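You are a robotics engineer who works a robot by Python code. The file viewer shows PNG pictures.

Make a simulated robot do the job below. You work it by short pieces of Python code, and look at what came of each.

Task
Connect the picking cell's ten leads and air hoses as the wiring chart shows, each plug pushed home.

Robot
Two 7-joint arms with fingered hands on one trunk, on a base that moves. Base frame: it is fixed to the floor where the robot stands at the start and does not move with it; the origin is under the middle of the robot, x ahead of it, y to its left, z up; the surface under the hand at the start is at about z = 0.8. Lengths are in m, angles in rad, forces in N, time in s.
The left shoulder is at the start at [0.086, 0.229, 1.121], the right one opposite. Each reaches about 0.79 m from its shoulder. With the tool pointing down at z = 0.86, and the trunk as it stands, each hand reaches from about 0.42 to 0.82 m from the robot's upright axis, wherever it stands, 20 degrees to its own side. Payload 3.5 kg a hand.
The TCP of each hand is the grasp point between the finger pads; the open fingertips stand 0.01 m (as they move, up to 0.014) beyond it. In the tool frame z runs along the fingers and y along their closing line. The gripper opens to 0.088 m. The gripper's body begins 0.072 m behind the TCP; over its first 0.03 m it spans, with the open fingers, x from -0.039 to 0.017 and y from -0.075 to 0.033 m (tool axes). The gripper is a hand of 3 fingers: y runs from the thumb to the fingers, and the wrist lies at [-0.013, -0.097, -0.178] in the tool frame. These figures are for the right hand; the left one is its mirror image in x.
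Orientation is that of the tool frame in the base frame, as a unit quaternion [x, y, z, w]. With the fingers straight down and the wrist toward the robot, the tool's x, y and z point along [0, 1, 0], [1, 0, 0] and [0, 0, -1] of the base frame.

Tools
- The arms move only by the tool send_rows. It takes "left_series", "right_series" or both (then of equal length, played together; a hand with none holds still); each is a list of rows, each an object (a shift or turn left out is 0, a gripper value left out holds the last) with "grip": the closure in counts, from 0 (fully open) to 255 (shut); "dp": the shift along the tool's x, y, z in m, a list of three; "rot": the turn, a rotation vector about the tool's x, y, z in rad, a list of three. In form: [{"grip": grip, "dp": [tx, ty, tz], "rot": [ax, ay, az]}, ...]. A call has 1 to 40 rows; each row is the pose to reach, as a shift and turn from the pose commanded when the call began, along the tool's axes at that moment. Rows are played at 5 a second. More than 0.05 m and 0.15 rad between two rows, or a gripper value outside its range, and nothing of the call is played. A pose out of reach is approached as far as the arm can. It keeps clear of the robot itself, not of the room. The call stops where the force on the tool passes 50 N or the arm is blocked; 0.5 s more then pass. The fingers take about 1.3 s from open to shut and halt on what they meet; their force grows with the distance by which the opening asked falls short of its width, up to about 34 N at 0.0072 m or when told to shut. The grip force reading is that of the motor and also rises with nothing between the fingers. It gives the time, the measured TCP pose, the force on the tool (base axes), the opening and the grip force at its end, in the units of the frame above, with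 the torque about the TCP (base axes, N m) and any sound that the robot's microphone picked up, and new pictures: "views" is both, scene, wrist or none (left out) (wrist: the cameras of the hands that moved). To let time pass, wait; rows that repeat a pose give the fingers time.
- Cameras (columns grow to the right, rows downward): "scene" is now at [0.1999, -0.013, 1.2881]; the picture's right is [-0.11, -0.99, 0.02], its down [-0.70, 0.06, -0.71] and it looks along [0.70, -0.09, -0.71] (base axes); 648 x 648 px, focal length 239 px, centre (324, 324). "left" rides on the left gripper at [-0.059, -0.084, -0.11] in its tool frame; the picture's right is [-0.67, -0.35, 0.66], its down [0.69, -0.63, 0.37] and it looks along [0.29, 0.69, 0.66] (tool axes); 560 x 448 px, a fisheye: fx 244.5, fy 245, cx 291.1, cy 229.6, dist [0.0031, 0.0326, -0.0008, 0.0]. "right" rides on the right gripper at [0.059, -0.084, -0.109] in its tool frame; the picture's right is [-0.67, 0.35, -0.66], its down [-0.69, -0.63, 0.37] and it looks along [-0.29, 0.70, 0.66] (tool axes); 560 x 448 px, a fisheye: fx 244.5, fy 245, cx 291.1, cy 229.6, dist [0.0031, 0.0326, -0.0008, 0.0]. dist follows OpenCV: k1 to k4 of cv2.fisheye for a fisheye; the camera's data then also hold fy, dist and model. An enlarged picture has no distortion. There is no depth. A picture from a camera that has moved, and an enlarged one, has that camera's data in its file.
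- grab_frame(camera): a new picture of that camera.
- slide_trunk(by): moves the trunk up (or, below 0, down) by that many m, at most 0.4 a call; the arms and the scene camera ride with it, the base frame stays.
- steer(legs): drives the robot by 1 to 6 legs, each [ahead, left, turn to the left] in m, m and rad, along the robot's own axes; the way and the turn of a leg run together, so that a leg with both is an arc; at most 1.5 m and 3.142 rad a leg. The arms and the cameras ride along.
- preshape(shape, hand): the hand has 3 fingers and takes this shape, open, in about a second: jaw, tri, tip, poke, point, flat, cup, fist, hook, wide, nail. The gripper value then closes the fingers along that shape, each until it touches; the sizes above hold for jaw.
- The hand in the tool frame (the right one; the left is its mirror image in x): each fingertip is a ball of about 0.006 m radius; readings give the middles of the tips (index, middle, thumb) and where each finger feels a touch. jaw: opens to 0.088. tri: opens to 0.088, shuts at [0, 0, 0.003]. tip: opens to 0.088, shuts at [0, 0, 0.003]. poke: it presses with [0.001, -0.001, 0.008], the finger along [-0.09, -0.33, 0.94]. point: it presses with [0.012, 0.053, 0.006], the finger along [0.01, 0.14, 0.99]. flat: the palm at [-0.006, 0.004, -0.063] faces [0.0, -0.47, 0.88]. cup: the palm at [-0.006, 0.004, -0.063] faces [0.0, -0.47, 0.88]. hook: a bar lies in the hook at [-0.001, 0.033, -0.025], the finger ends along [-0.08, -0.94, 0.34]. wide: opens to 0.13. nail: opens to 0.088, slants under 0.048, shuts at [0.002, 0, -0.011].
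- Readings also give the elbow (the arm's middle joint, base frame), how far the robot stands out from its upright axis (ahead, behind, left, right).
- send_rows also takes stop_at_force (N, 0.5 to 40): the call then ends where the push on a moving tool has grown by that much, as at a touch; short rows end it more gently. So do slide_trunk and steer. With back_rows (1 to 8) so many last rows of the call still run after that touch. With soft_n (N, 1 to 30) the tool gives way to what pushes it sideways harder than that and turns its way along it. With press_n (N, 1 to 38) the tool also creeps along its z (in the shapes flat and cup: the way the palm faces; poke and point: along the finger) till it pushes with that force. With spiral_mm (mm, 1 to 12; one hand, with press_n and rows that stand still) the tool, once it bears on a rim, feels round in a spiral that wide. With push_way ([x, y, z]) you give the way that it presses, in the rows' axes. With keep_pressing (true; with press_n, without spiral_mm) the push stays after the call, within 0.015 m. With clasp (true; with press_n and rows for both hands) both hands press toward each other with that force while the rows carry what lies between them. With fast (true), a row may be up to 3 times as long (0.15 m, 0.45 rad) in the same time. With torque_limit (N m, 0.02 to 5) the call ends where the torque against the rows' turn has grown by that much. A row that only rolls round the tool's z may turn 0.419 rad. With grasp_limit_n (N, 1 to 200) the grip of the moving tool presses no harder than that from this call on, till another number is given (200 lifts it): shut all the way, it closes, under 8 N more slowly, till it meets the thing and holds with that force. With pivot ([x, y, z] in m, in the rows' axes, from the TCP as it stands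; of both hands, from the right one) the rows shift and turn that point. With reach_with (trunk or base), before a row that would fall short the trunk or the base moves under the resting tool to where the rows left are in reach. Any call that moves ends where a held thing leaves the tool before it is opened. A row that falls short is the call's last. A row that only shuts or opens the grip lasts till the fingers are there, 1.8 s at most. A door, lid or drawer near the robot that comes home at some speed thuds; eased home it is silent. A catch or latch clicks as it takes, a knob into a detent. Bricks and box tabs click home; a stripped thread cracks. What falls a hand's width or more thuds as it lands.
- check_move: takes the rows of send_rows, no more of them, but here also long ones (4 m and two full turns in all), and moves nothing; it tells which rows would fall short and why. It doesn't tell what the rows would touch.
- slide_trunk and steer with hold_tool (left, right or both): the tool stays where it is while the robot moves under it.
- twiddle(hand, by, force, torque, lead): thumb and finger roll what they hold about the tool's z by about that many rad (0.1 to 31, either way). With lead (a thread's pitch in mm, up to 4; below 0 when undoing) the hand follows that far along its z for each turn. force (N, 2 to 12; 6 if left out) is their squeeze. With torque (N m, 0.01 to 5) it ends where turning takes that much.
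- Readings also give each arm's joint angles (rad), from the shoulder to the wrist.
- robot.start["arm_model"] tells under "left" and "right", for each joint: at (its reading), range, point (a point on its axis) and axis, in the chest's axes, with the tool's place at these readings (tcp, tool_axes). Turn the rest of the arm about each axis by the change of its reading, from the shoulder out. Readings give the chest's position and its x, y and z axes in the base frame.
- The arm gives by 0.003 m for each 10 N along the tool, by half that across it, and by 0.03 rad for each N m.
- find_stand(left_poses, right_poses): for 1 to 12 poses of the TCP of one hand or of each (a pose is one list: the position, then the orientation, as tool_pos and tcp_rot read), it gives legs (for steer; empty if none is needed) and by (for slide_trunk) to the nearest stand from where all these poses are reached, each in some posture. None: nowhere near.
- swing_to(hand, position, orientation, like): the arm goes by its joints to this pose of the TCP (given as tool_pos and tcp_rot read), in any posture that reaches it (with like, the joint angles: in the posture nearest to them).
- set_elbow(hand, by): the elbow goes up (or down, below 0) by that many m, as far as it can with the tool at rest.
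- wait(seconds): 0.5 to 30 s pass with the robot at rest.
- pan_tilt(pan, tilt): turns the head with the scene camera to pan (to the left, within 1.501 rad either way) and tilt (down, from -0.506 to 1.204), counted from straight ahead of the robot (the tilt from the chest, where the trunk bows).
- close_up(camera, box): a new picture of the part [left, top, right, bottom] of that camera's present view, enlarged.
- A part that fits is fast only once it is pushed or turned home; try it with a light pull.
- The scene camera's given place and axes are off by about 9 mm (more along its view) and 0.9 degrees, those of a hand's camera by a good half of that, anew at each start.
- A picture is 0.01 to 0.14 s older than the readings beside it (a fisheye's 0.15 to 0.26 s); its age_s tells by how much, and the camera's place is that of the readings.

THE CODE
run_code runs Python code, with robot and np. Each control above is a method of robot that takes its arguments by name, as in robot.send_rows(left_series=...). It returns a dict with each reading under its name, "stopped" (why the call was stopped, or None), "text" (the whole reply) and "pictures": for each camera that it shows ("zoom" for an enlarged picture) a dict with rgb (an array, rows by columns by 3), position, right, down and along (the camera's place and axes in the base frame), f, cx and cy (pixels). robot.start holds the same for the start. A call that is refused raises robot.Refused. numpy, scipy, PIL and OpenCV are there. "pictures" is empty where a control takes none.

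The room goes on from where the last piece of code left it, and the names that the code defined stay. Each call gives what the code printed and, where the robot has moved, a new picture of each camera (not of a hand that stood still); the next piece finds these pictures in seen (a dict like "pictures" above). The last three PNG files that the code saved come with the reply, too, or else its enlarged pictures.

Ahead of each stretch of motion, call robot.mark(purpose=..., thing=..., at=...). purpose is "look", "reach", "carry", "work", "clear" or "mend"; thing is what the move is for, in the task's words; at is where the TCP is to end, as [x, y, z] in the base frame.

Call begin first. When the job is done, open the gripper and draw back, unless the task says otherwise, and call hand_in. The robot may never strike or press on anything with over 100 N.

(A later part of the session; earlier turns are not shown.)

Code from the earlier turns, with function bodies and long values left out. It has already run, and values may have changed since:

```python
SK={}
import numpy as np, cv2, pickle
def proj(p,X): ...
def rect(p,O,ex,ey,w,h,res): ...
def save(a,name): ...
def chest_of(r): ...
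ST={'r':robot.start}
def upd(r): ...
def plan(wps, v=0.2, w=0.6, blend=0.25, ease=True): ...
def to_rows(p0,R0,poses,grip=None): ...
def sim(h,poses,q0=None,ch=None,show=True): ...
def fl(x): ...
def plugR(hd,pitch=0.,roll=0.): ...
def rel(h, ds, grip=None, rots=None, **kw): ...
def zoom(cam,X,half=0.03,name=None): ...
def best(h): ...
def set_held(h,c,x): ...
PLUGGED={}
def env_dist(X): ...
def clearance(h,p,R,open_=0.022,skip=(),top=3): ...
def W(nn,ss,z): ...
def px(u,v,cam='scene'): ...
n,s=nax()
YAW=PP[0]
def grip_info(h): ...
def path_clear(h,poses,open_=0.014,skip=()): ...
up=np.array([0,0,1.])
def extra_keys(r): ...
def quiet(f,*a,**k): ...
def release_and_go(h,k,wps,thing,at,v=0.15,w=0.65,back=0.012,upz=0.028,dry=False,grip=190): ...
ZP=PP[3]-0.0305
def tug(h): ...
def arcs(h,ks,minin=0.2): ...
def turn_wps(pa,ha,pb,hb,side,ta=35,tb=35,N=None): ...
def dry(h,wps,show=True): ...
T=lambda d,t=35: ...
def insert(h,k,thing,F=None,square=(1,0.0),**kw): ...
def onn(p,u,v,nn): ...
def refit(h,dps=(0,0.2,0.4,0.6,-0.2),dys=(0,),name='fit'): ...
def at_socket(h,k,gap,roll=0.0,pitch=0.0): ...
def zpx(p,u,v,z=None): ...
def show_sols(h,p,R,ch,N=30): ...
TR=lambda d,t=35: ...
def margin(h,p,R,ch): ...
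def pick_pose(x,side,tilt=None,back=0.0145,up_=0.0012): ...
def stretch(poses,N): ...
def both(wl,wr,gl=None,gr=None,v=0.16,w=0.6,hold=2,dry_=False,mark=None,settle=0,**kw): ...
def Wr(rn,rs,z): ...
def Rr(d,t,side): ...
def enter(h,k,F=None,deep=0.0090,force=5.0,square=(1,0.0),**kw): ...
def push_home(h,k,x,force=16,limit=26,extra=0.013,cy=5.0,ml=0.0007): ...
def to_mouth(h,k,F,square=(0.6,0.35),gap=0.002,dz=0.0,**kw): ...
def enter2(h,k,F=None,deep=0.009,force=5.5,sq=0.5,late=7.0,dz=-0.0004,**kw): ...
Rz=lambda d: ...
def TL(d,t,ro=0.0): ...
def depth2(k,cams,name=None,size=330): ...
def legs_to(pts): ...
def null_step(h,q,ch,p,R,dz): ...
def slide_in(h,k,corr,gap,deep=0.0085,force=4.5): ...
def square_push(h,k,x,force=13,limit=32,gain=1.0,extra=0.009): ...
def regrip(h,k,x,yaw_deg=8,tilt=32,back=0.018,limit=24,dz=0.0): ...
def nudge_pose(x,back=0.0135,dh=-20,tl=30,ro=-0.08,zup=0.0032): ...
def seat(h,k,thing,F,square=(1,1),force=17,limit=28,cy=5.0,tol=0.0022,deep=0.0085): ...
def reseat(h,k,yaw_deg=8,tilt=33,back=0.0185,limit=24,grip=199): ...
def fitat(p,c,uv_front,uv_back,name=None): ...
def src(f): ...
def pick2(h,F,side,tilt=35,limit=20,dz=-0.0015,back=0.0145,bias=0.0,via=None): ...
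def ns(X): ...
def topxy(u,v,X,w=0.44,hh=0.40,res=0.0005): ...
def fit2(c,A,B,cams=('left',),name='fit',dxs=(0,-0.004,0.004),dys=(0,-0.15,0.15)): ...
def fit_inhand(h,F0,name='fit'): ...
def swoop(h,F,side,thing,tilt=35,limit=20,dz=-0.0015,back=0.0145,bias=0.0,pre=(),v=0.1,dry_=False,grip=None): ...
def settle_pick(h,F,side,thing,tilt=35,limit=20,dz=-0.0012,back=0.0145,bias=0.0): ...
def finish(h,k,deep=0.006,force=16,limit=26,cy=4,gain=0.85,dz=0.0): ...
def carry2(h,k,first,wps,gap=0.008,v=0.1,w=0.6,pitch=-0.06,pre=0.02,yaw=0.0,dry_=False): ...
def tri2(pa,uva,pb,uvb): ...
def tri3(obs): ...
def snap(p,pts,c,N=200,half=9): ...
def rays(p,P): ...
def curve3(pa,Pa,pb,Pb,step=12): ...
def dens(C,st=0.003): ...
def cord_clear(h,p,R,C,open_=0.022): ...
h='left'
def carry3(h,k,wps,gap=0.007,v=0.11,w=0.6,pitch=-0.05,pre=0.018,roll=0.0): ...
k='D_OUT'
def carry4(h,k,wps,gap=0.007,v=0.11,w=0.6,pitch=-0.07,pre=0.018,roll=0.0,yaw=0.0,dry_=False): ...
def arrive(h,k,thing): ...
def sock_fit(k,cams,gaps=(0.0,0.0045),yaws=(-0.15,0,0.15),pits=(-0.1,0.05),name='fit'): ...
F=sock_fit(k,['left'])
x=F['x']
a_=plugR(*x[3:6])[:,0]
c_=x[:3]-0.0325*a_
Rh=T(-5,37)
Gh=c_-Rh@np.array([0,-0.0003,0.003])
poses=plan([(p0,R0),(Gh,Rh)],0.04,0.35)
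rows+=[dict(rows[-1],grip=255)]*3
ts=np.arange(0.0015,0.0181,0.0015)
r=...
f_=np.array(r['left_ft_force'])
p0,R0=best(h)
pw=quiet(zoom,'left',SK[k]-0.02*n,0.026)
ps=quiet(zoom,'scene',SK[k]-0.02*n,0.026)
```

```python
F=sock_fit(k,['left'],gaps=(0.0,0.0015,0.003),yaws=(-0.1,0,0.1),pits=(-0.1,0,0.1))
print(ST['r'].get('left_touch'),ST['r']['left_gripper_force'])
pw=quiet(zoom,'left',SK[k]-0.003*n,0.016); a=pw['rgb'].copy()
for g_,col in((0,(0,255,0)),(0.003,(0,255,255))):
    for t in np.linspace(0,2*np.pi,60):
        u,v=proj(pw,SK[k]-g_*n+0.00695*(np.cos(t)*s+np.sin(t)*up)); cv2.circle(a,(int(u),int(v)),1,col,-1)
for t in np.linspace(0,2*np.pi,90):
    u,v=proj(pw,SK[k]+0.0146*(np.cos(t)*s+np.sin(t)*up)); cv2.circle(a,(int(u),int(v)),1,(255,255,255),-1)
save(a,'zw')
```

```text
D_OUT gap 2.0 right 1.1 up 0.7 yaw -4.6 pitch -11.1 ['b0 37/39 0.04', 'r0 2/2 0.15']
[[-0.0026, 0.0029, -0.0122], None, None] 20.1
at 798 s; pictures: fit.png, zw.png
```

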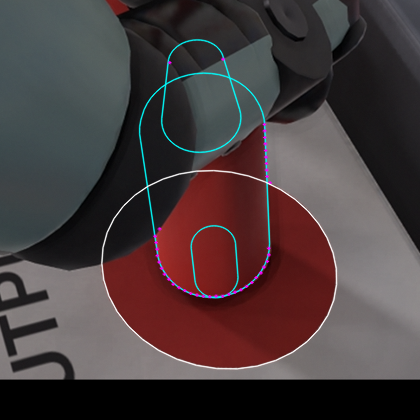

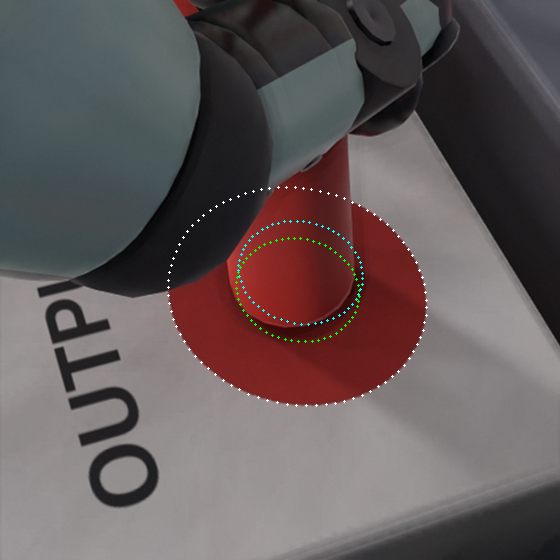

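```python
xq=np.r_[SK[k]-0.002*n,YAW,0,0]
DP=dens(np.array([SK['D_POW']-0.036*n,W(0.645,0.138,0.934),W(0.625,0.125,0.918),W(0.612,0.10,0.90)]))
for tl in (55,62,70):
    for ro in (0,0.2,0.35,0.5):
        for sg in (1,-1):
            Rh=TL(-3,tl,sg*ro)
            if Rh[2,1]>=0: break
        Gh=xq[:3]-0.017*n-Rh@np.array([0,-0.0003,0.003]); cam=Gh+Rh@np.array([-0.062,-0.091,-0.116])
        print(tl,sg*ro,clearance(h,Gh,Rh,0.022,top=2),'closed',clearance(h,Gh+0.006*n,Rh,0.012,top=2),'cord',cord_clear(h,Gh,Rh,DP)[:1],'cam',ns(cam),cam[2].round(3),round(margin(h,Gh,Rh,chest_of(ST['r'])),3))
```

```text
55 0 [('pip', 'plug_D_POW', 2), ('dip', 'plug_D_POW', 7)] closed [('pip', 'plug_D_POW', 0), ('th', 'units', 7)] cord [('pip', 5)] cam [ 0.551 -0.001] 0.956 0.503
55 -0.2 [('pip', 'plug_D_POW', 8), ('dip', 'plug_D_POW', 10)] closed [('pip', 'plug_D_POW', 7), ('th', 'units', 7)] cord [('pip', 13)] cam [ 0.551 -0.003] 0.937 0.499
55 -0.35 [('th', 'units', 13), ('dip', 'plug_D_POW', 13)] closed [('th', 'units', 7), ('idx', 'units', 8)] cord [('pip', 18)] cam [ 0.551 -0.002] 0.923 0.498
55 -0.5 [('th', 'units', 13), ('idx', 'units', 14)] closed [('th', 'units', 7), ('idx', 'units', 8)] cord [('dip', 22)] cam [0.551 0.002] 0.91 0.499
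62 0 [('pip', 'plug_D_POW', 1), ('dip', 'plug_D_POW', 6)] closed [('pip', 'plug_D_POW', -2), ('th', 'units', 7)] cord [('pip', 2)] cam [ 0.55  -0.001] 0.939 0.492
62 -0.2 [('pip', 'plug_D_POW', 6), ('dip', 'plug_D_POW', 9)] closed [('pip', 'plug_D_POW', 4), ('th', 'units', 7)] cord [('pip', 10)] cam [0.55 0.  ] 0.921 0.49
62 -0.35 [('pip', 'plug_D_POW', 11), ('dip', 'plug_D_POW', 12)] closed [('th', 'units', 7), ('idx', 'units', 8)] cord [('pip', 15)] cam [0.549 0.004] 0.908 0.49
62 -0.5 [('th', 'units', 13), ('idx', 'units', 14)] closed [('th', 'units', 7), ('idx', 'units', 8)] cord [('pip', 21)] cam [0.549 0.009] 0.896 0.492
70 0 [('pip', 'plug_D_POW', 1), ('dip', 'plug_D_POW', 6)] closed [('pip', 'plug_D_POW', -2), ('th', 'units', 7)] cord [('pip', 0)] cam [ 0.551 -0.001] 0.92 0.484
70 -0.2 [('pip', 'plug_D_POW', 4), ('dip', 'plug_D_POW', 8)] closed [('pip', 'plug_D_POW', 1), ('th', 'units', 7)] cord [('pip', 6)] cam [0.55  0.004] 0.903 0.483
70 -0.35 [('pip', 'plug_D_POW', 8), ('dip', 'plug_D_POW', 11)] closed [('pip', 'plug_D_POW', 6), ('th', 'units', 7)] cord [('pip', 12)] cam [0.55 0.01] 0.89 0.485
70 -0.5 [('pip', 'plug_D_POW', 13), ('th', 'units', 13)] closed [('th', 'units', 7), ('idx', 'units', 8)] cord [('pip', 17)] cam [0.55  0.018] 0.879 0.488
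at 798 s; pictures: none, as the robot has not moved
```

```python
robot.mark(purpose='mend',thing='flatter grip on the red plug that stalled in DIMMER: OUTPUT',at=fl(SK[k]-0.022*n))
p0,R0=best(h); Rh=TL(-3,62,-0.2); Gh=SK[k]-0.0205*n-up*0.0008-Rh@np.array([0,-0.0003,0.003])
pb=(p0-0.006*n-0.003*up,R0)
ps_=plan([pb,(Gh,Rh)],0.04,0.45); poses=[(p0-0.004*n-0.002*up,R0),pb,pb,pb]+ps_+[ps_[-1]]*2
rows=to_rows(p0,R0,poses,199); rows[0]['grip']=255; rows[1]['grip']=255
c=robot.check_move(left_series=rows); print(len(rows),c['text'][:40],path_clear(h,poses,0.021)); sim(h,poses)
if 'every row is in reach' in c['text']:
    r=upd(robot.send_rows(left_series=rows)); print(r['stopped'],extra_keys(r),r['left_ft_force'],r['left_fingertips'])
    F=sock_fit(k,['left'],gaps=(0.0,0.003),yaws=(-0.05,0.05),pits=(-0.05,0.05)); quiet(set_held,h,'r',F['x']); grip_info(h)
```

```text
14 every row is in reach
left fingertips at [(6, 'dip', 'plug_D_POW'), (6, 'pip', 'plug_D_POW'), (13, 'idx', 'plug_D_POW'), (14, 'th', 'units')]
0 [ 1.45  0.48 -0.84  1.22  1.59 -1.09 -0.74] elb [0.42 0.15 1.03] 0.0 0.0
4 [ 1.42  0.48 -0.83  1.25  1.55 -1.08 -0.73] elb [0.42 0.15 1.02] 0.0 0.0
8 [ 1.25  0.51 -0.78  1.45  1.1  -0.78 -0.66] elb [0.4  0.18 0.98] 0.0 0.0
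12 [ 1.15  0.47 -0.73  1.49  0.84 -0.65 -0.64] elb [0.39 0.18 0.95] 0.0 0.0
13 [ 1.15  0.47 -0.73  1.5   0.84 -0.65 -0.64] elb [0.39 0.18 0.95] 0.0 0.0
None {'stops so far': 1} [0.3, 0.4, -0.5] [[-0.0002, 0.0153, 0.0032], [0.0064, -0.0033, -0.0392], [-0.0002, -0.0167, 0.0029]]
D_OUT gap 3.0 right 0.4 up 0.4 yaw -0.5 pitch -2.7 ['b0 42/44 0.04', 'r0 35/42 0.11']
gf 0.1 w 0.0193 F [0.3, 0.4, -0.5]
   idx tip [-16.8 -13.9   1.3] touch None
   mid tip [-51.1  10.8  21.4] touch None
   th tip [-15.5  17.5  -4.8] touch None
at 802 s; pictures: scene, left, fit.png
```

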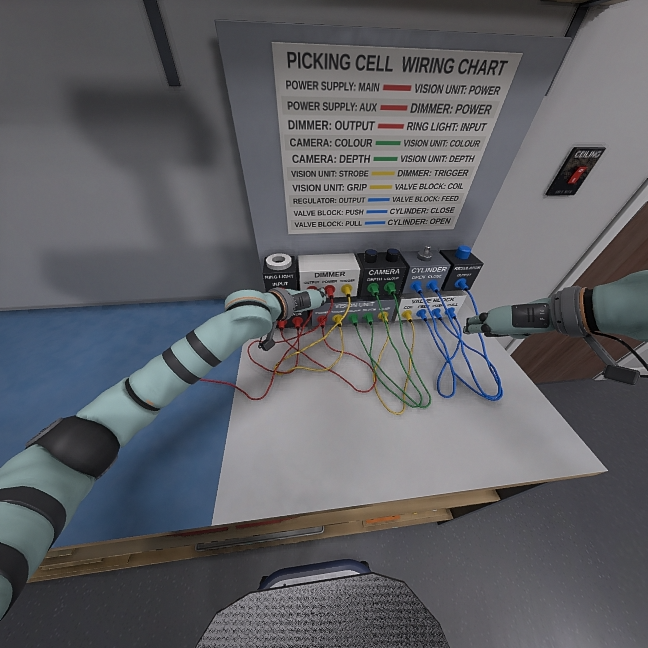

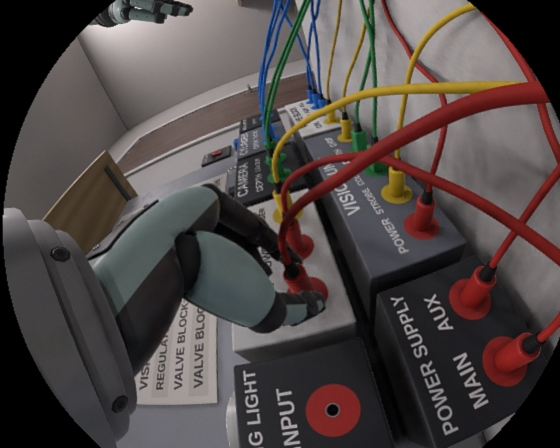

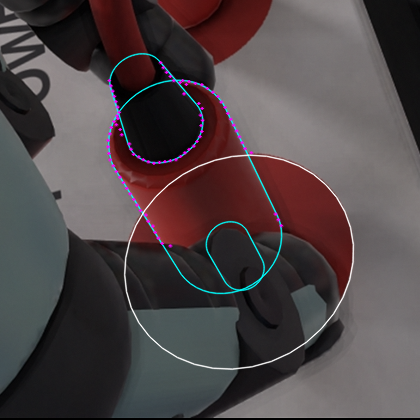

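```python
x=F['x']; a_=plugR(*x[3:6])[:,0]; p0,R0=best(h); mid=p0+R0@np.array([0,-0.0005,0.003]); d=x[:3]-0.0175*a_-0.0003*up-mid; print((d@n*1000).round(1),(d@s*1000).round(1),(d[2]*1000).round(1))
r=rel(h,[d,d,d,d,d],grip=[199,199,255,255,255],grasp_limit_n=30); quiet(set_held,h,'r',x); grip_info(h)
robot.mark(purpose='work',thing='red plug into DIMMER: OUTPUT',at=fl(SK[k]-0.018*n))
def report(r):
    f_=np.array(r['left_ft_force']); print((r['stopped'] or 'no stop')[:40],extra_keys(r),'Fn %.1f Fs %.1f Fz %.1f'%(f_@n,f_@s,f_[2]),r['left_ft_torque'],r['left_fingertips'])
ts=np.arange(0.0015,0.0091,0.0015)
r=rel(h,[n*t-s*0.08*t for t in ts]+[n*ts[-1]-s*0.08*ts[-1]]*2,stop_at_force=20,grasp_limit_n=33); report(r)
F=sock_fit(k,['left'],gaps=(0.0,0.003),yaws=(-0.1,0,0.1),pits=(-0.08,0.08)); quiet(set_held,h,'r',F['x']); grip_info(h)
```

```text
-1.3 1.6 1.3
gf 29.8 w 0.0079 F [1.1, 1.3, 0.5]
   idx tip [-17.2  -8.4  -0.1] touch [-18.2  -6.4  -0.1]
   mid tip [-58.5   9.2  27.1] touch None
   th tip [-16.6   9.4  -3.3] touch [-16.7   6.5  -2. ]
no stop {'stops so far': 1} Fn -13.0 Fs -2.2 Fz -0.7 [0.01, 0.04, 0.01] [[-0.0011, 0.0083, 0.002], [0.0074, -0.002, -0.0487], [-0.0028, -0.0097, 0.0021]]
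D_OUT gap 1.8 right 1.8 up 0.8 yaw 0.5 pitch -6.3 ['b0 28/29 0.05', 'r0 42/44 0.10']
gf 32.9 w 0.008 F [-12.5, 4.2, -0.7]
   idx tip [-17.7  -7.6   0.5] touch [-16.6  -6.2   0.2]
   mid tip [-60.1  11.3  24.8] touch None
   th tip [-16.7   9.7  -4.5] touch [-17.5   7.   -4.1]
at 806 s; pictures: scene, left, fit.png
```

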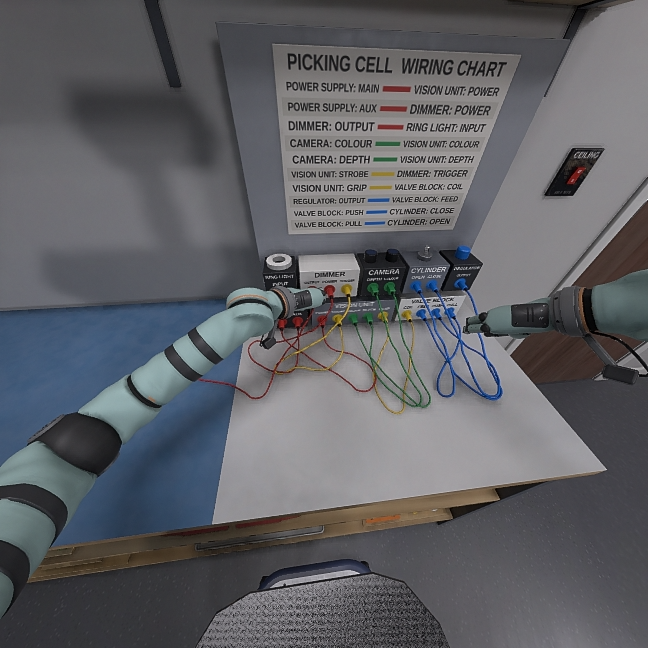

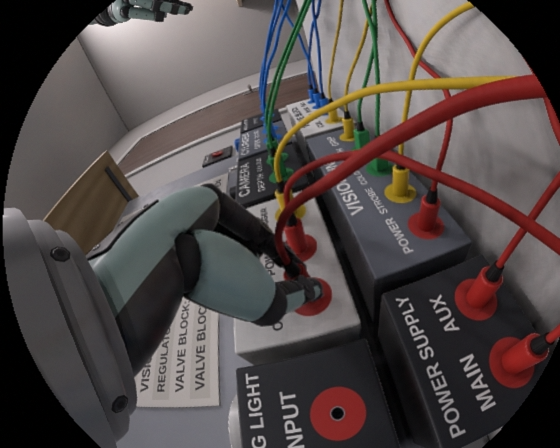

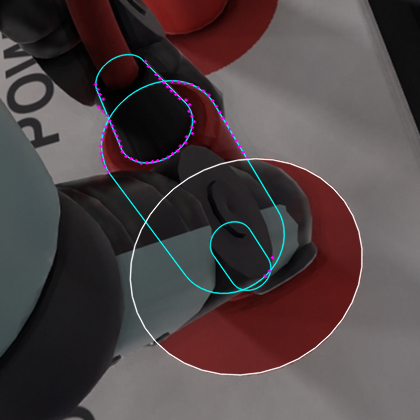

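```python
ts=np.arange(0.001,0.0081,0.001)
r=rel(h,[n*t-s*0.2*t-up*min(0.0025,t*1.0) for t in ts]+[n*ts[-1]-s*0.2*ts[-1]-up*0.0025]*2,stop_at_force=13); report(r)
F=sock_fit(k,['left'],gaps=(0.0,0.003),yaws=(-0.1,0,0.1),pits=(-0.08,0.08)); quiet(set_held,h,'r',F['x']); grip_info(h)
```

```text
no stop {'heard': 'snap', 'stops so far': 1} Fn -8.1 Fs 6.8 Fz -10.7 [-0.06, -0.06, -0.04] [[-0.0032, -0.0018, -0.002], [0.0074, -0.002, -0.0487], [-0.0106, 0.0093, -0.0063]]
D_OUT gap 0.7 right -0.4 up 1.9 yaw 9.8 pitch 1.2 ['b0 29/36 0.13', 'r0 10/13 0.16']
gf 32.9 w 0.0083 F [-9.1, -5.4, -10.7]
   idx tip [-10.7  -0.   -8.2] touch [-13.6  -2.4  -3.8]
   mid tip [-43.7  14.3  23.3] touch [-31.8   4.4  11.4]
   th tip [-20.5  -9.9 -10.2] touch [-25.1   4.2  -1.4]
at 808 s; pictures: scene, left, fit.png
```

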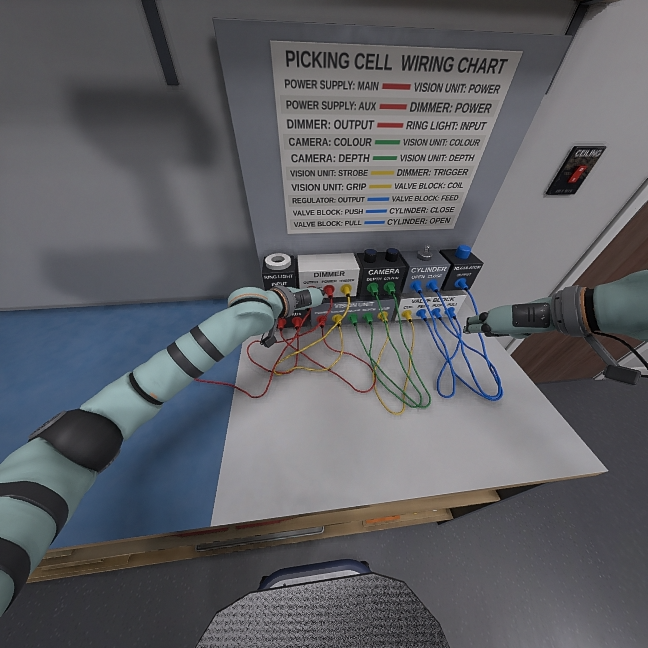

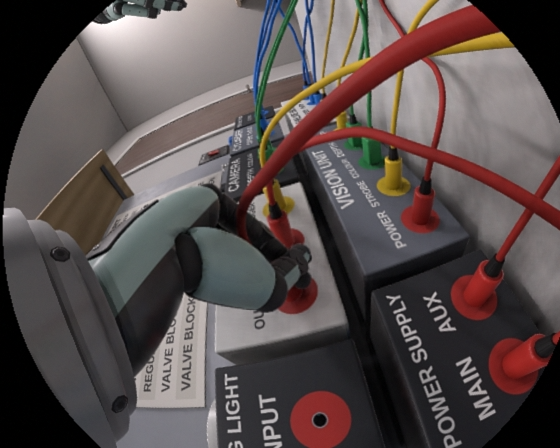

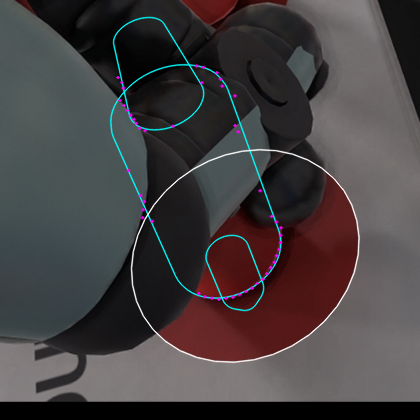

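```python
robot.mark(purpose='clear',thing='plug in DIMMER: OUTPUT',at=fl(best(h)[0]-0.004*n))
d=-0.004*n+0.002*s+0.001*up
r=rel(h,[d*0.3,d,d,d],grip=[192]*4); report(r)
F=sock_fit(k,['left'],gaps=(0.0,0.003),yaws=(-0.05,0.05),pits=(-0.08,0.05)); quiet(set_held,h,'r',F['x']); grip_info(h)
```

```text
no stop {'stops so far': 1} Fn -1.0 Fs 0.3 Fz 0.2 [0.0, -0.02, 0.01] [[-0.0017, 0.0078, 0.0013], [0.0066, -0.0037, -0.043], [-0.0001, -0.0108, 0.0005]]
D_OUT gap 1.2 right 0.2 up 0.3 yaw -1.5 pitch -1.1 ['b0 46/48 0.03', 'r0 22/28 0.10']
gf 12.9 w 0.0201 F [-1.0, -0.1, 0.2]
   idx tip [-9.1 -8.9  0.4] touch [-8.9 -6.6  1.6]
   mid tip [-44.3   8.9  25.1] touch None
   th tip [-8.5  9.7 -1.5] touch [-7.8  6.7 -1.6]
at 810 s; pictures: scene, left, fit.png
```

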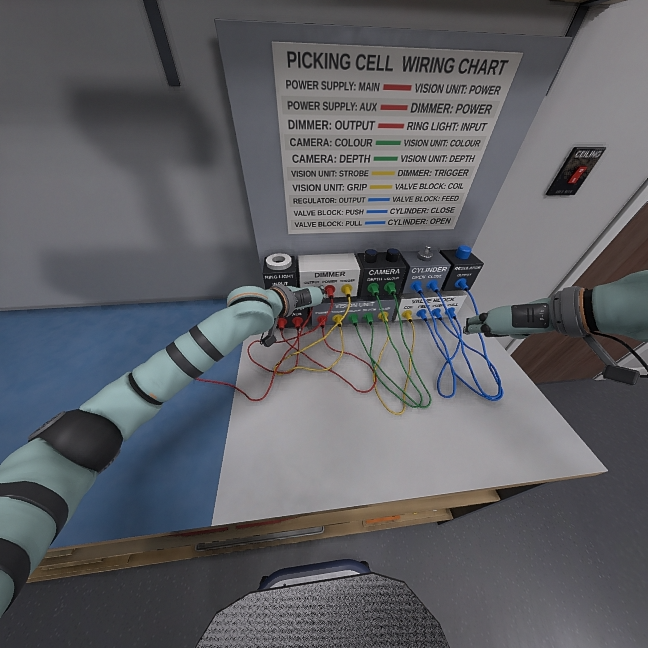

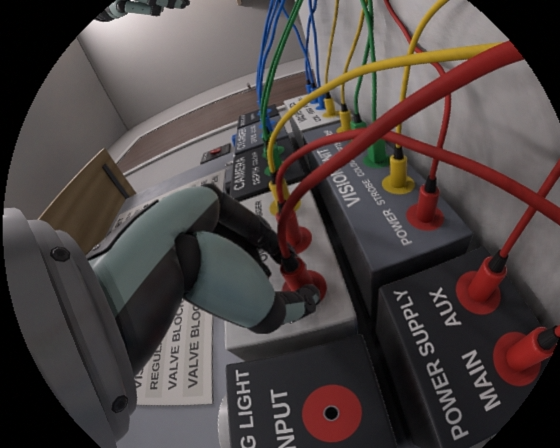

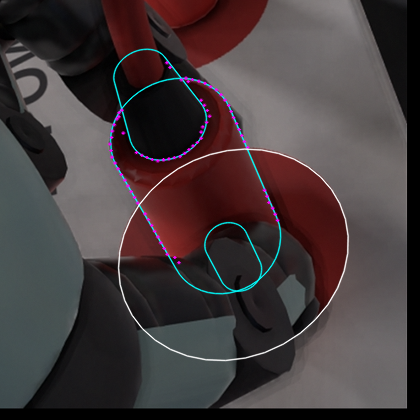

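```python
r=upd(robot.wait(seconds=0.5)); print(r['left_fingertips'],r.get('left_touch'))
p0,R0=best(h)
wps=[(p0+0.022*up-0.012*n,TL(-3,54,-0.12)),(W(0.645,0.075,0.978),T(0,38))]
poses=plan([(p0,R0)]+wps,0.08,0.55); print(len(poses),path_clear(h,poses,0.023))
robot.mark(purpose='clear',thing='plug in DIMMER: OUTPUT',at=fl(wps[-1][0]))
r=upd(robot.send_rows(left_series=to_rows(p0,R0,poses+[poses[-1]]*2,190))); report(r)
for kk in ('D_OUT','D_POW'):
    F=sock_fit(kk,['left'],gaps=(0.0,0.003),yaws=(0,),pits=(0,0.05),name='fit_'+kk)
F=sock_fit('D_OUT',['scene'],gaps=(0.0,0.003),yaws=(0,),pits=(0,0.05),name='fit')
```

```text
[[-0.001, 0.0108, 0.0016], [0.0069, -0.0032, -0.0469], [-0.0007, -0.0142, 0.0018]] [[-0.0006, 0.0043, 0.0023], None, [-0.0008, -0.0075, 0.0021]]
fix l280 [-1.1 -2.5  1.5 -3.1  0.8  0.8] ['RING', 'MAIN', 'AUX', 'V_POW', 'V_STR', 'V_COL'] rms 0.13
7 [(4, 'pip', 'plug_D_POW'), (4, 'th', 'units'), (5, 'idx', 'units'), (9, 'dip', 'plug_D_POW')]
no stop {'stops so far': 1} Fn -0.6 Fs 0.7 Fz 0.7 [0.01, -0.03, -0.01] [[0.0, 0.0165, 0.0028], [0.0081, -0.0034, -0.0402], [0.0003, -0.0174, 0.0024]]
D_OUT gap 1.0 right -0.2 up 0.1 yaw -1.5 pitch -0.7 ['b0 60/66 0.04', 'r0 41/45 0.05']
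D_POW gap 0.1 right 0.3 up -0.4 yaw 1.5 pitch 3.4 ['b0 53/68 0.03', 'r0 38/39 0.04']
D_OUT gap -1.7 right 0.1 up -2.9 yaw -2.1 pitch -2.3 ['b0 30/42 0.08', 'r0 30/31 0.06']
at 813 s; pictures: scene, left, fit_D_OUT.png, fit_D_POW.png, fit.png
```

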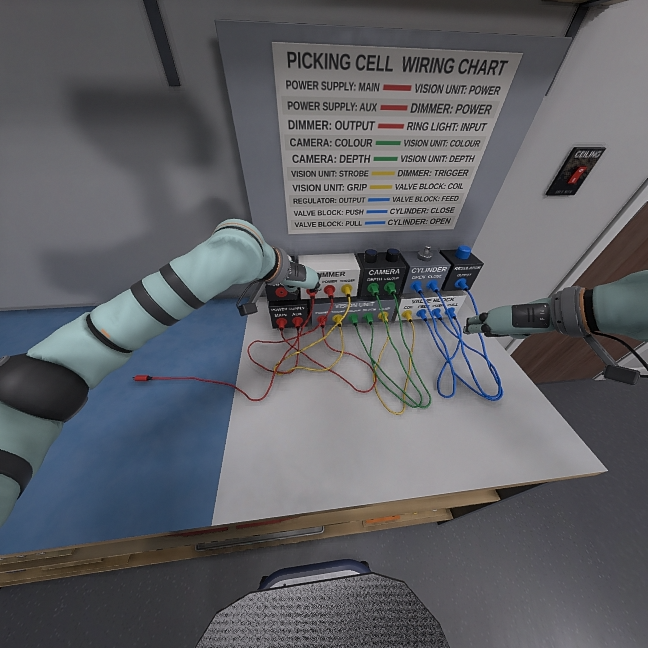

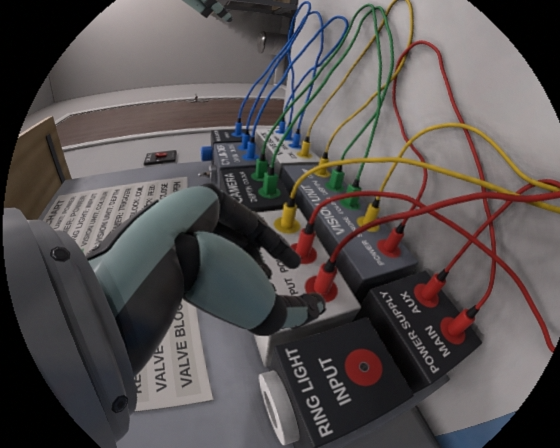

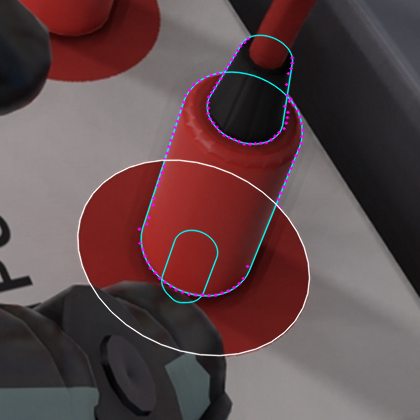

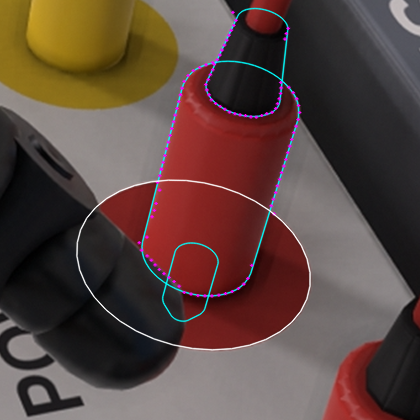

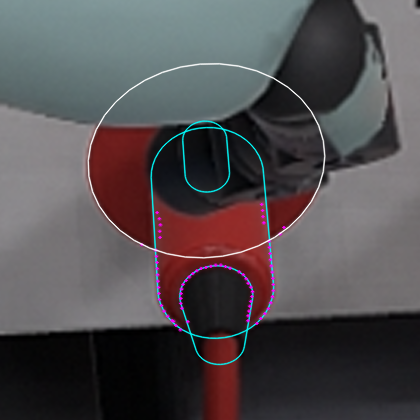

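```python
p0,R0=best(h); Rh=T(-5,44); c_=SK[k]-0.0180*n+0.0003*up; Gh=c_-Rh@np.array([0,-0.0005,0.003]); print(clearance(h,Gh,Rh,0.021,top=3))
poses=plan([(p0,R0),(Gh+0.016*up-0.006*n,Rh),(Gh,Rh)],0.06,0.45); print(path_clear(h,poses,0.021))
robot.mark(purpose='mend',thing='red plug standing 1 mm out of DIMMER: OUTPUT',at=fl(Gh))
r=upd(robot.send_rows(left_series=to_rows(p0,R0,poses+[poses[-1]]*2,199))); report(r)
F=sock_fit(k,['left'],gaps=(0.001,),yaws=(0,),pits=(0,),name='fit'); quiet(set_held,h,'r',F['x']); grip_info(h)
```

```text
[('pip', 'plug_D_POW', 4), ('dip', 'plug_D_POW', 8), ('th', 'units', 11)]
[(4, 'pip', 'plug_D_POW'), (8, 'dip', 'plug_D_POW'), (11, 'th', 'units'), (14, 'idx', 'units')]
no stop {'stops so far': 1} Fn -0.9 Fs -0.4 Fz 0.2 [0.0, 0.01, 0.03] [[0.0005, 0.0147, 0.003], [0.0081, -0.0034, -0.0402], [-0.0004, -0.0161, 0.0032]]
D_OUT gap 1.6 right -0.3 up 0.1 yaw -1.7 pitch -1.0 ['b0 40/43 0.03', 'r0 39/40 0.07']
gf 0.3 w 0.0175 F [-0.8, 0.5, 0.2]
   idx tip [-17.2 -15.4  -0.7] touch None
   mid tip [-41.4   3.7  35.4] touch None
   th tip [-16.   15.4  -1.2] touch None
at 815 s; pictures: scene, left, fit.png
```

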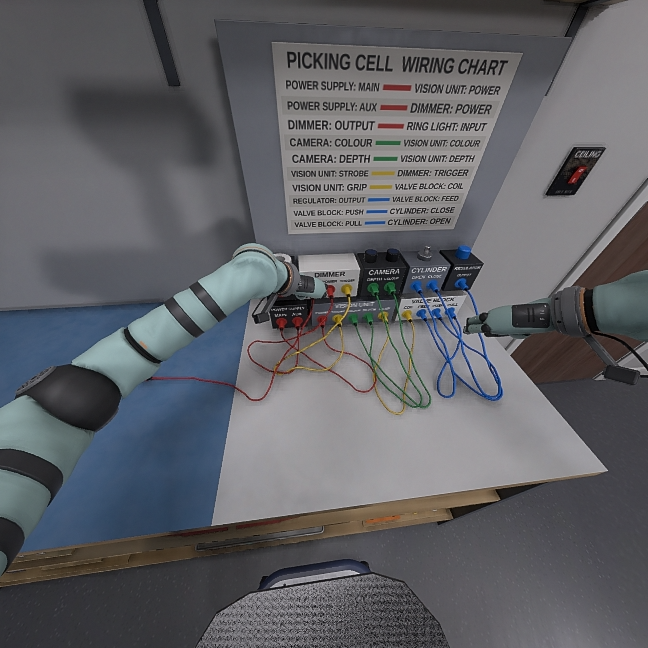

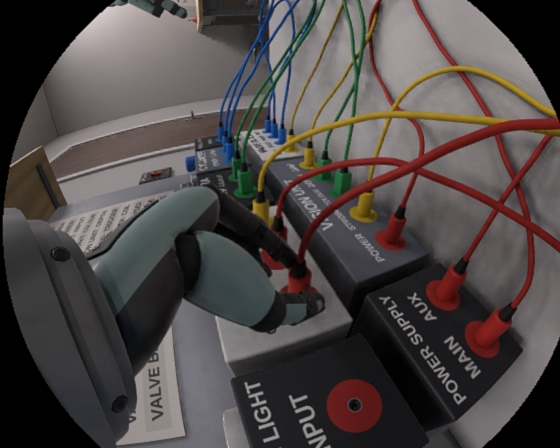

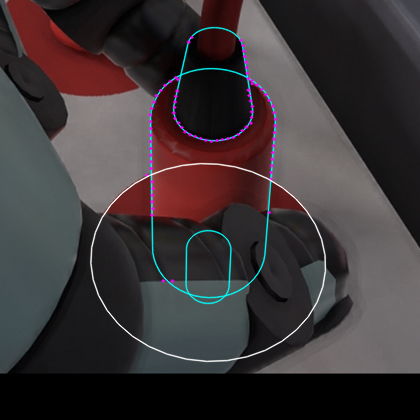

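```python
d=0.0017*up
r=rel(h,[d,d,d,d],grip=[199,255,255,255],grasp_limit_n=28); grip_info(h)
robot.mark(purpose='work',thing='red plug into DIMMER: OUTPUT',at=fl(SK[k]-0.017*n))
ts=np.arange(0.0015,0.0106,0.0015)
r=rel(h,[n*t-s*0.12*t for t in ts]+[n*ts[-1]-s*0.12*ts[-1]]*2,rots=[up*np.radians(-2)*min(1,t/0.009) for t in np.r_[ts,ts[-1],ts[-1]]],stop_at_force=19,grasp_limit_n=31); report(r)
F=sock_fit(k,['left'],gaps=(0.0,0.002),yaws=(-0.05,0.08),pits=(-0.06,0.04)); quiet(set_held,h,'r',F['x']); grip_info(h)
```

```text
gf 28.3 w 0.006 F [1.5, 0.0, 0.7]
   idx tip [-17.6 -10.4  -0.9] touch [-17.9  -8.9  -1.5]
   mid tip [-46.1   3.4  36.9] touch None
   th tip [-17.4   8.5  -1.5] touch [-17.7   5.8  -1.7]
no stop {'stops so far': 1} Fn -16.1 Fs -0.6 Fz 0.2 [0.0, 0.07, -0.01] [[-0.0011, 0.01, 0.0029], [0.0071, -0.0023, -0.0494], [-0.0039, -0.0088, 0.0024]]
D_OUT gap 0.2 right 0.2 up 0.2 yaw 2.6 pitch -1.9 ['b0 43/44 0.03', 'r0 43/43 0.04']
gf 30.7 w 0.006 F [-15.8, 3.1, 0.2]
   idx tip [-16.   -8.9   2. ] touch [-14.9  -7.    2.2]
   mid tip [-45.4   8.   44.5] touch None
   th tip [-15.1  10.    0.6] touch [-15.6   7.3   0.6]
at 818 s; pictures: scene, left, fit.png
```

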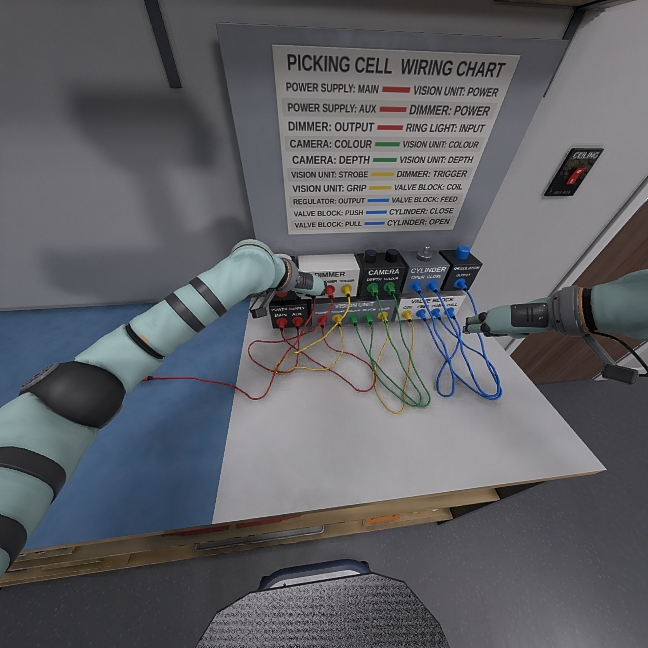

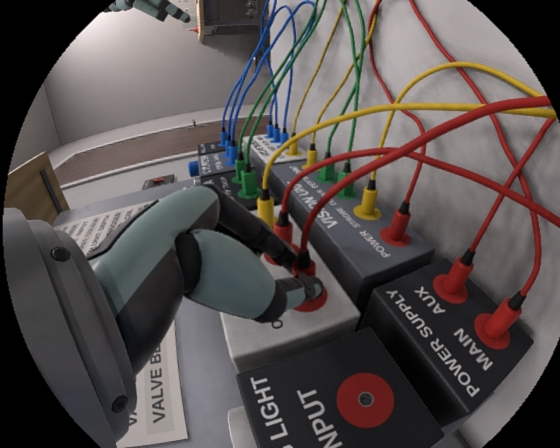

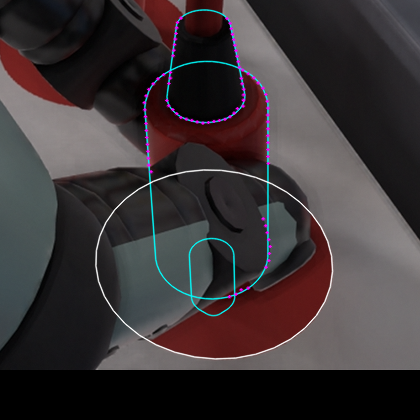

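```python
PLUGGED[k]='R1a'
robot.mark(purpose='work',thing='light pull on the plug in DIMMER: OUTPUT',at=fl(best(h)[0]))
d=-0.0108*n+0.0012*s
r=rel(h,[d*0.6,d,d,d],rots=[up*np.radians(a_) for a_ in (1,2,2,2)]); report(r); print(r.get('left_mean force'))
F=sock_fit(k,['left'],gaps=(0.0,0.002),yaws=(0,),pits=(0,),name='fit')
A,B=px(135,379),px(148,378); print(ns(A),ns(B))
```

```text
no stop {'stops so far': 1} Fn 3.0 Fs -2.3 Fz -0.6 [0.0, 0.04, 0.0] [[0.0002, 0.0104, 0.0027], [0.0071, -0.0023, -0.0494], [-0.0002, -0.0093, 0.0023]]
[2.6, 1.6, -0.08]
D_OUT gap 0.4 right 0.0 up 0.2 yaw 1.6 pitch -0.2 ['b0 40/42 0.03', 'r0 37/39 0.06']
fix s285 [ 0.  -0.  -0.1 -0.   0.   0.1] ['D_TRIG', 'C_DEP', 'AUX', 'V_POW', 'V_STR', 'V_COL', 'V_DEP'] rms 0.09
[ 0.568 -0.329] [ 0.568 -0.3  ]
at 819 s; pictures: scene, left, fit.png
```

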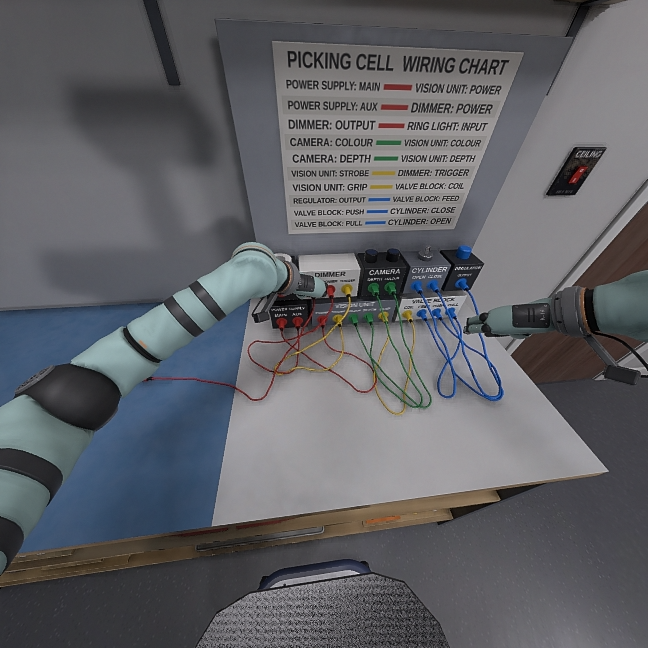

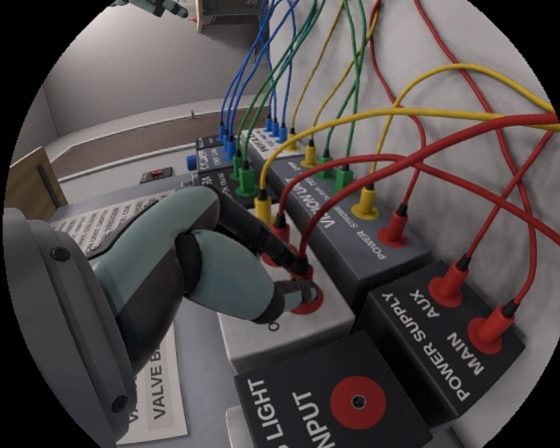

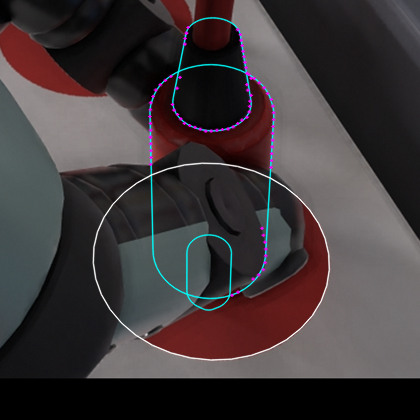

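```python
xl=np.r_[W(0.568,-0.329,0.8067),YAW+np.radians(88),0,0]
G,Rg=pick_pose(xl,-1,41,0.0145)
wps=[(W(0.625,0.02,0.975),T(10,40)),(W(0.585,-0.19,0.925),T(52,40)),(G+[0,0,0.06]+0.015*s,T(84,41)),(G+[0,0,0.03],Rg)]
r=release_and_go(h,k,wps,'red lead plug for RING LIGHT: INPUT',G,v=0.17,w=0.62,upz=0.024,back=0.012)
if r:
    print(r['stopped'],extra_keys(r),r['left_joint angles'])
    X=W(0.56,-0.29,ZP); z=quiet(zoom,'scene',X,0.12); a=rect(z,X-[0,0,0.003],s,-n,0.24,0.24,0.0005); save(a,'top')
    a_=plugR(xl[3])[:,0]; Fl,=fit2('r',xl[:3],xl[:3]-0.026*a_,cams=('left',),name='fit0')
```

```text
rows 18 clear [(47, 'pip', 'table'), (54, 'idx', 'units'), (56, 'th3', 'table'), (58, 'th', 'units')]
None {'stops so far': 1} [0.888, 1.1, -0.771, 1.899, 0.935, -1.916, 1.204]
left r n 0.5704 s -0.3262 z 0.8066 hd 85.2 pitch 0.1 ['b0 79/79 0.02', 'r0 39/41 0.05']
at 826 s; pictures: scene, left, top.png, fit0.png
```

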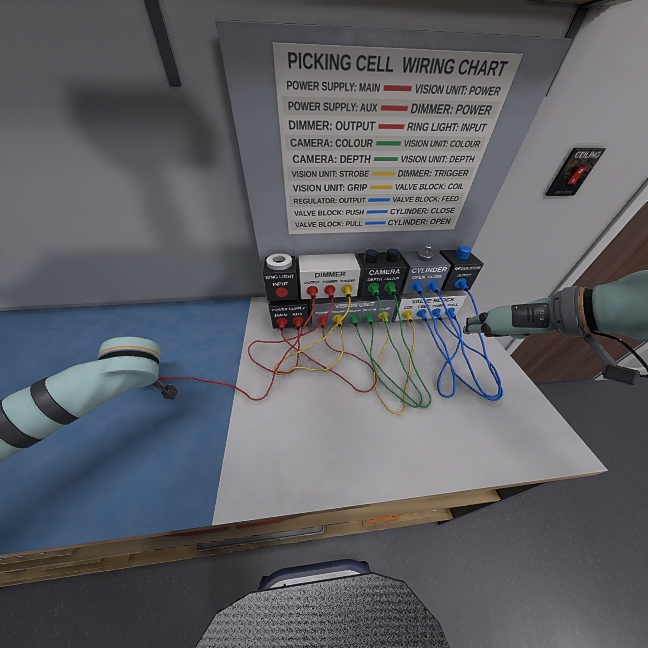

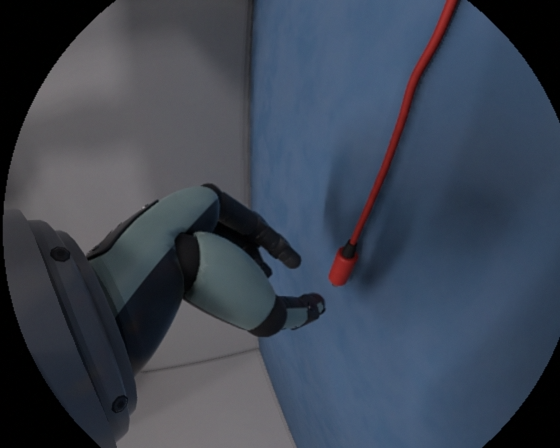

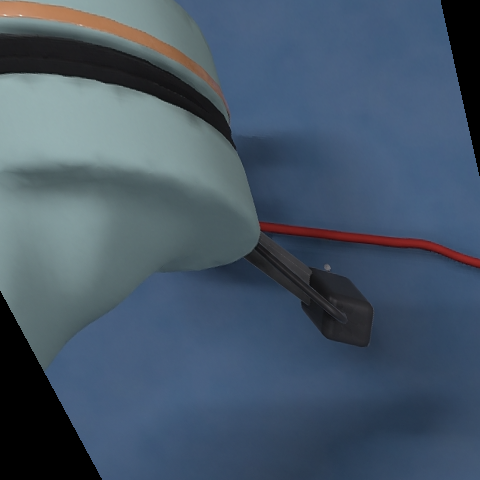

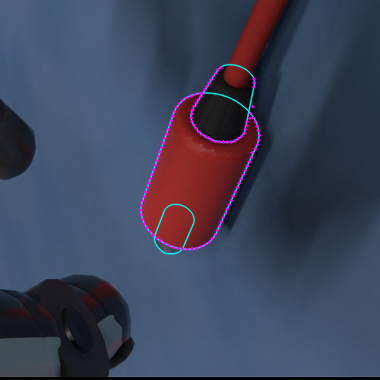

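```python
Fh=settle_pick('left',Fl,-1,'red lead plug for RING LIGHT: INPUT',tilt=41,limit=20,back=0.0145,dz=-0.0017,bias=-0.0005); print(ST['r']['left_fingertips'])
```

```text
12 None {'stops so far': 1} tcp err [ 0.3  0.8 -0.4]
moved [ 0.8 -0.2  0.2] [-0.2  0.2 -0. ] ['b0 39/40 0.02', 'r0 43/43 0.07']
gf 19.1 w 0.016 F [0.4, 1.6, 4.8]
   idx tip [-15.9  -9.6   1.2] touch [-15.2  -8.1  -2. ]
   mid tip [-42.6   2.2  44.6] touch None
   th tip [-16.2  10.4   2.1] touch [-16.5   7.1   1.5]
[[-0.0007, 0.0097, 0.0016], [0.0078, -0.0021, -0.0486], [-0.0003, -0.0103, 0.0008]]
at 829 s; pictures: scene, left, fit.png
```

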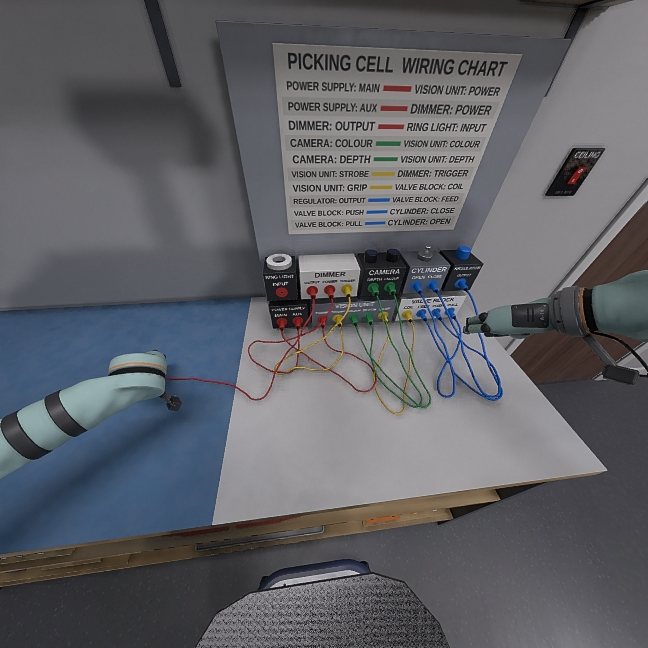

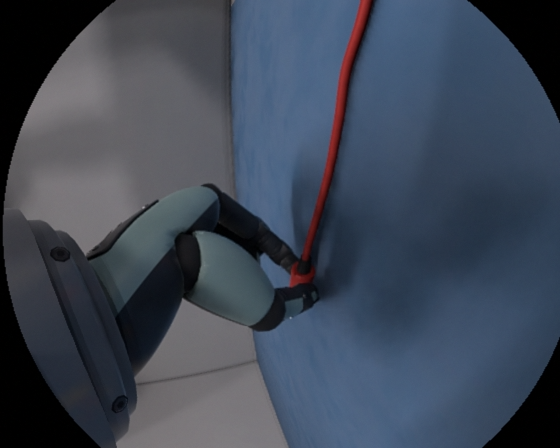

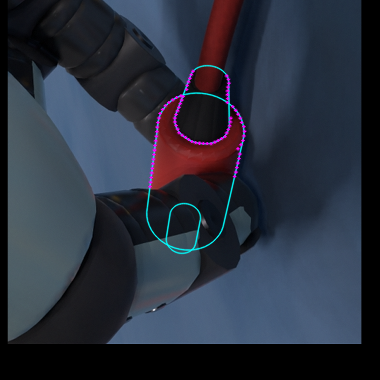

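```python
k='RING'; p0,R0=best(h)
wps=[(p0+[0,0,0.025]+0.008*s+0.008*n,T(82,41)),(W(0.605,-0.255,0.865),T(68,42)),(W(0.635,-0.15,0.912),T(42,42)),(W(0.638,-0.04,0.94),T(14,42))]
robot.mark(purpose='carry',thing='red lead plug to RING LIGHT: INPUT',at=fl(at_socket(h,k,0.007)[0]))
r=carry4(h,k,wps,v=0.11,w=0.55,yaw=-0.03,pitch=-0.05)
if r: F,ok=arrive(h,k,'red plug into RING LIGHT: INPUT'); print(ok)
```

```text
rows 22 clear [(25, 'th', 'units'), (26, 'idx', 'units'), (31, 'th2', 'units'), (33, 'dip', 'units')] home [('th', 'units', 9), ('idx', 'units', 9), ('th2', 'units', 16)]
None {'stops so far': 1} 8.8 [[-0.0007, 0.0096, 0.0032], [0.0078, -0.0021, -0.0486], [-0.0005, -0.0104, 0.0017]]
tip gap 9.5 right -0.5 up 0.9 mm; yaw -3.7 pitch 0.2 roll -0.3 ['b0 39/41 0.02', 'r0 35/38 0.09']
gf 8.8 w 0.0124 F [0.0, 0.4, 0.6]
   idx tip [-12.  -11.7   1.2] touch [-11.5  -9.2   1.4]
   mid tip [-37.6  -0.9  47.3] touch None
   th tip [-13.5   8.2   2.5] touch [-12.9   4.6   2.2]
   tip gap 0.7 right 0.0 up -0.1 mm; yaw 4.1 pitch 0.7 roll -0.2 ['b0 38/38 0.02', 'r0 41/43 0.08']
slide: stopped in row 6 (left hand): the force  8 F [-1.9, -0.3, -0.1] gf 19.2 [-0.0023, -0.0101, 0.0019] {'stops so far': 1}
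   tip gap -2.7 right -0.7 up 0.3 mm; yaw 7.5 pitch 2.8 roll -0.2 ['b0 36/38 0.02', 'r0 34/35 0.08']
NOT IN
False
at 838 s; pictures: scene, left, fit0.png, fit.png
```

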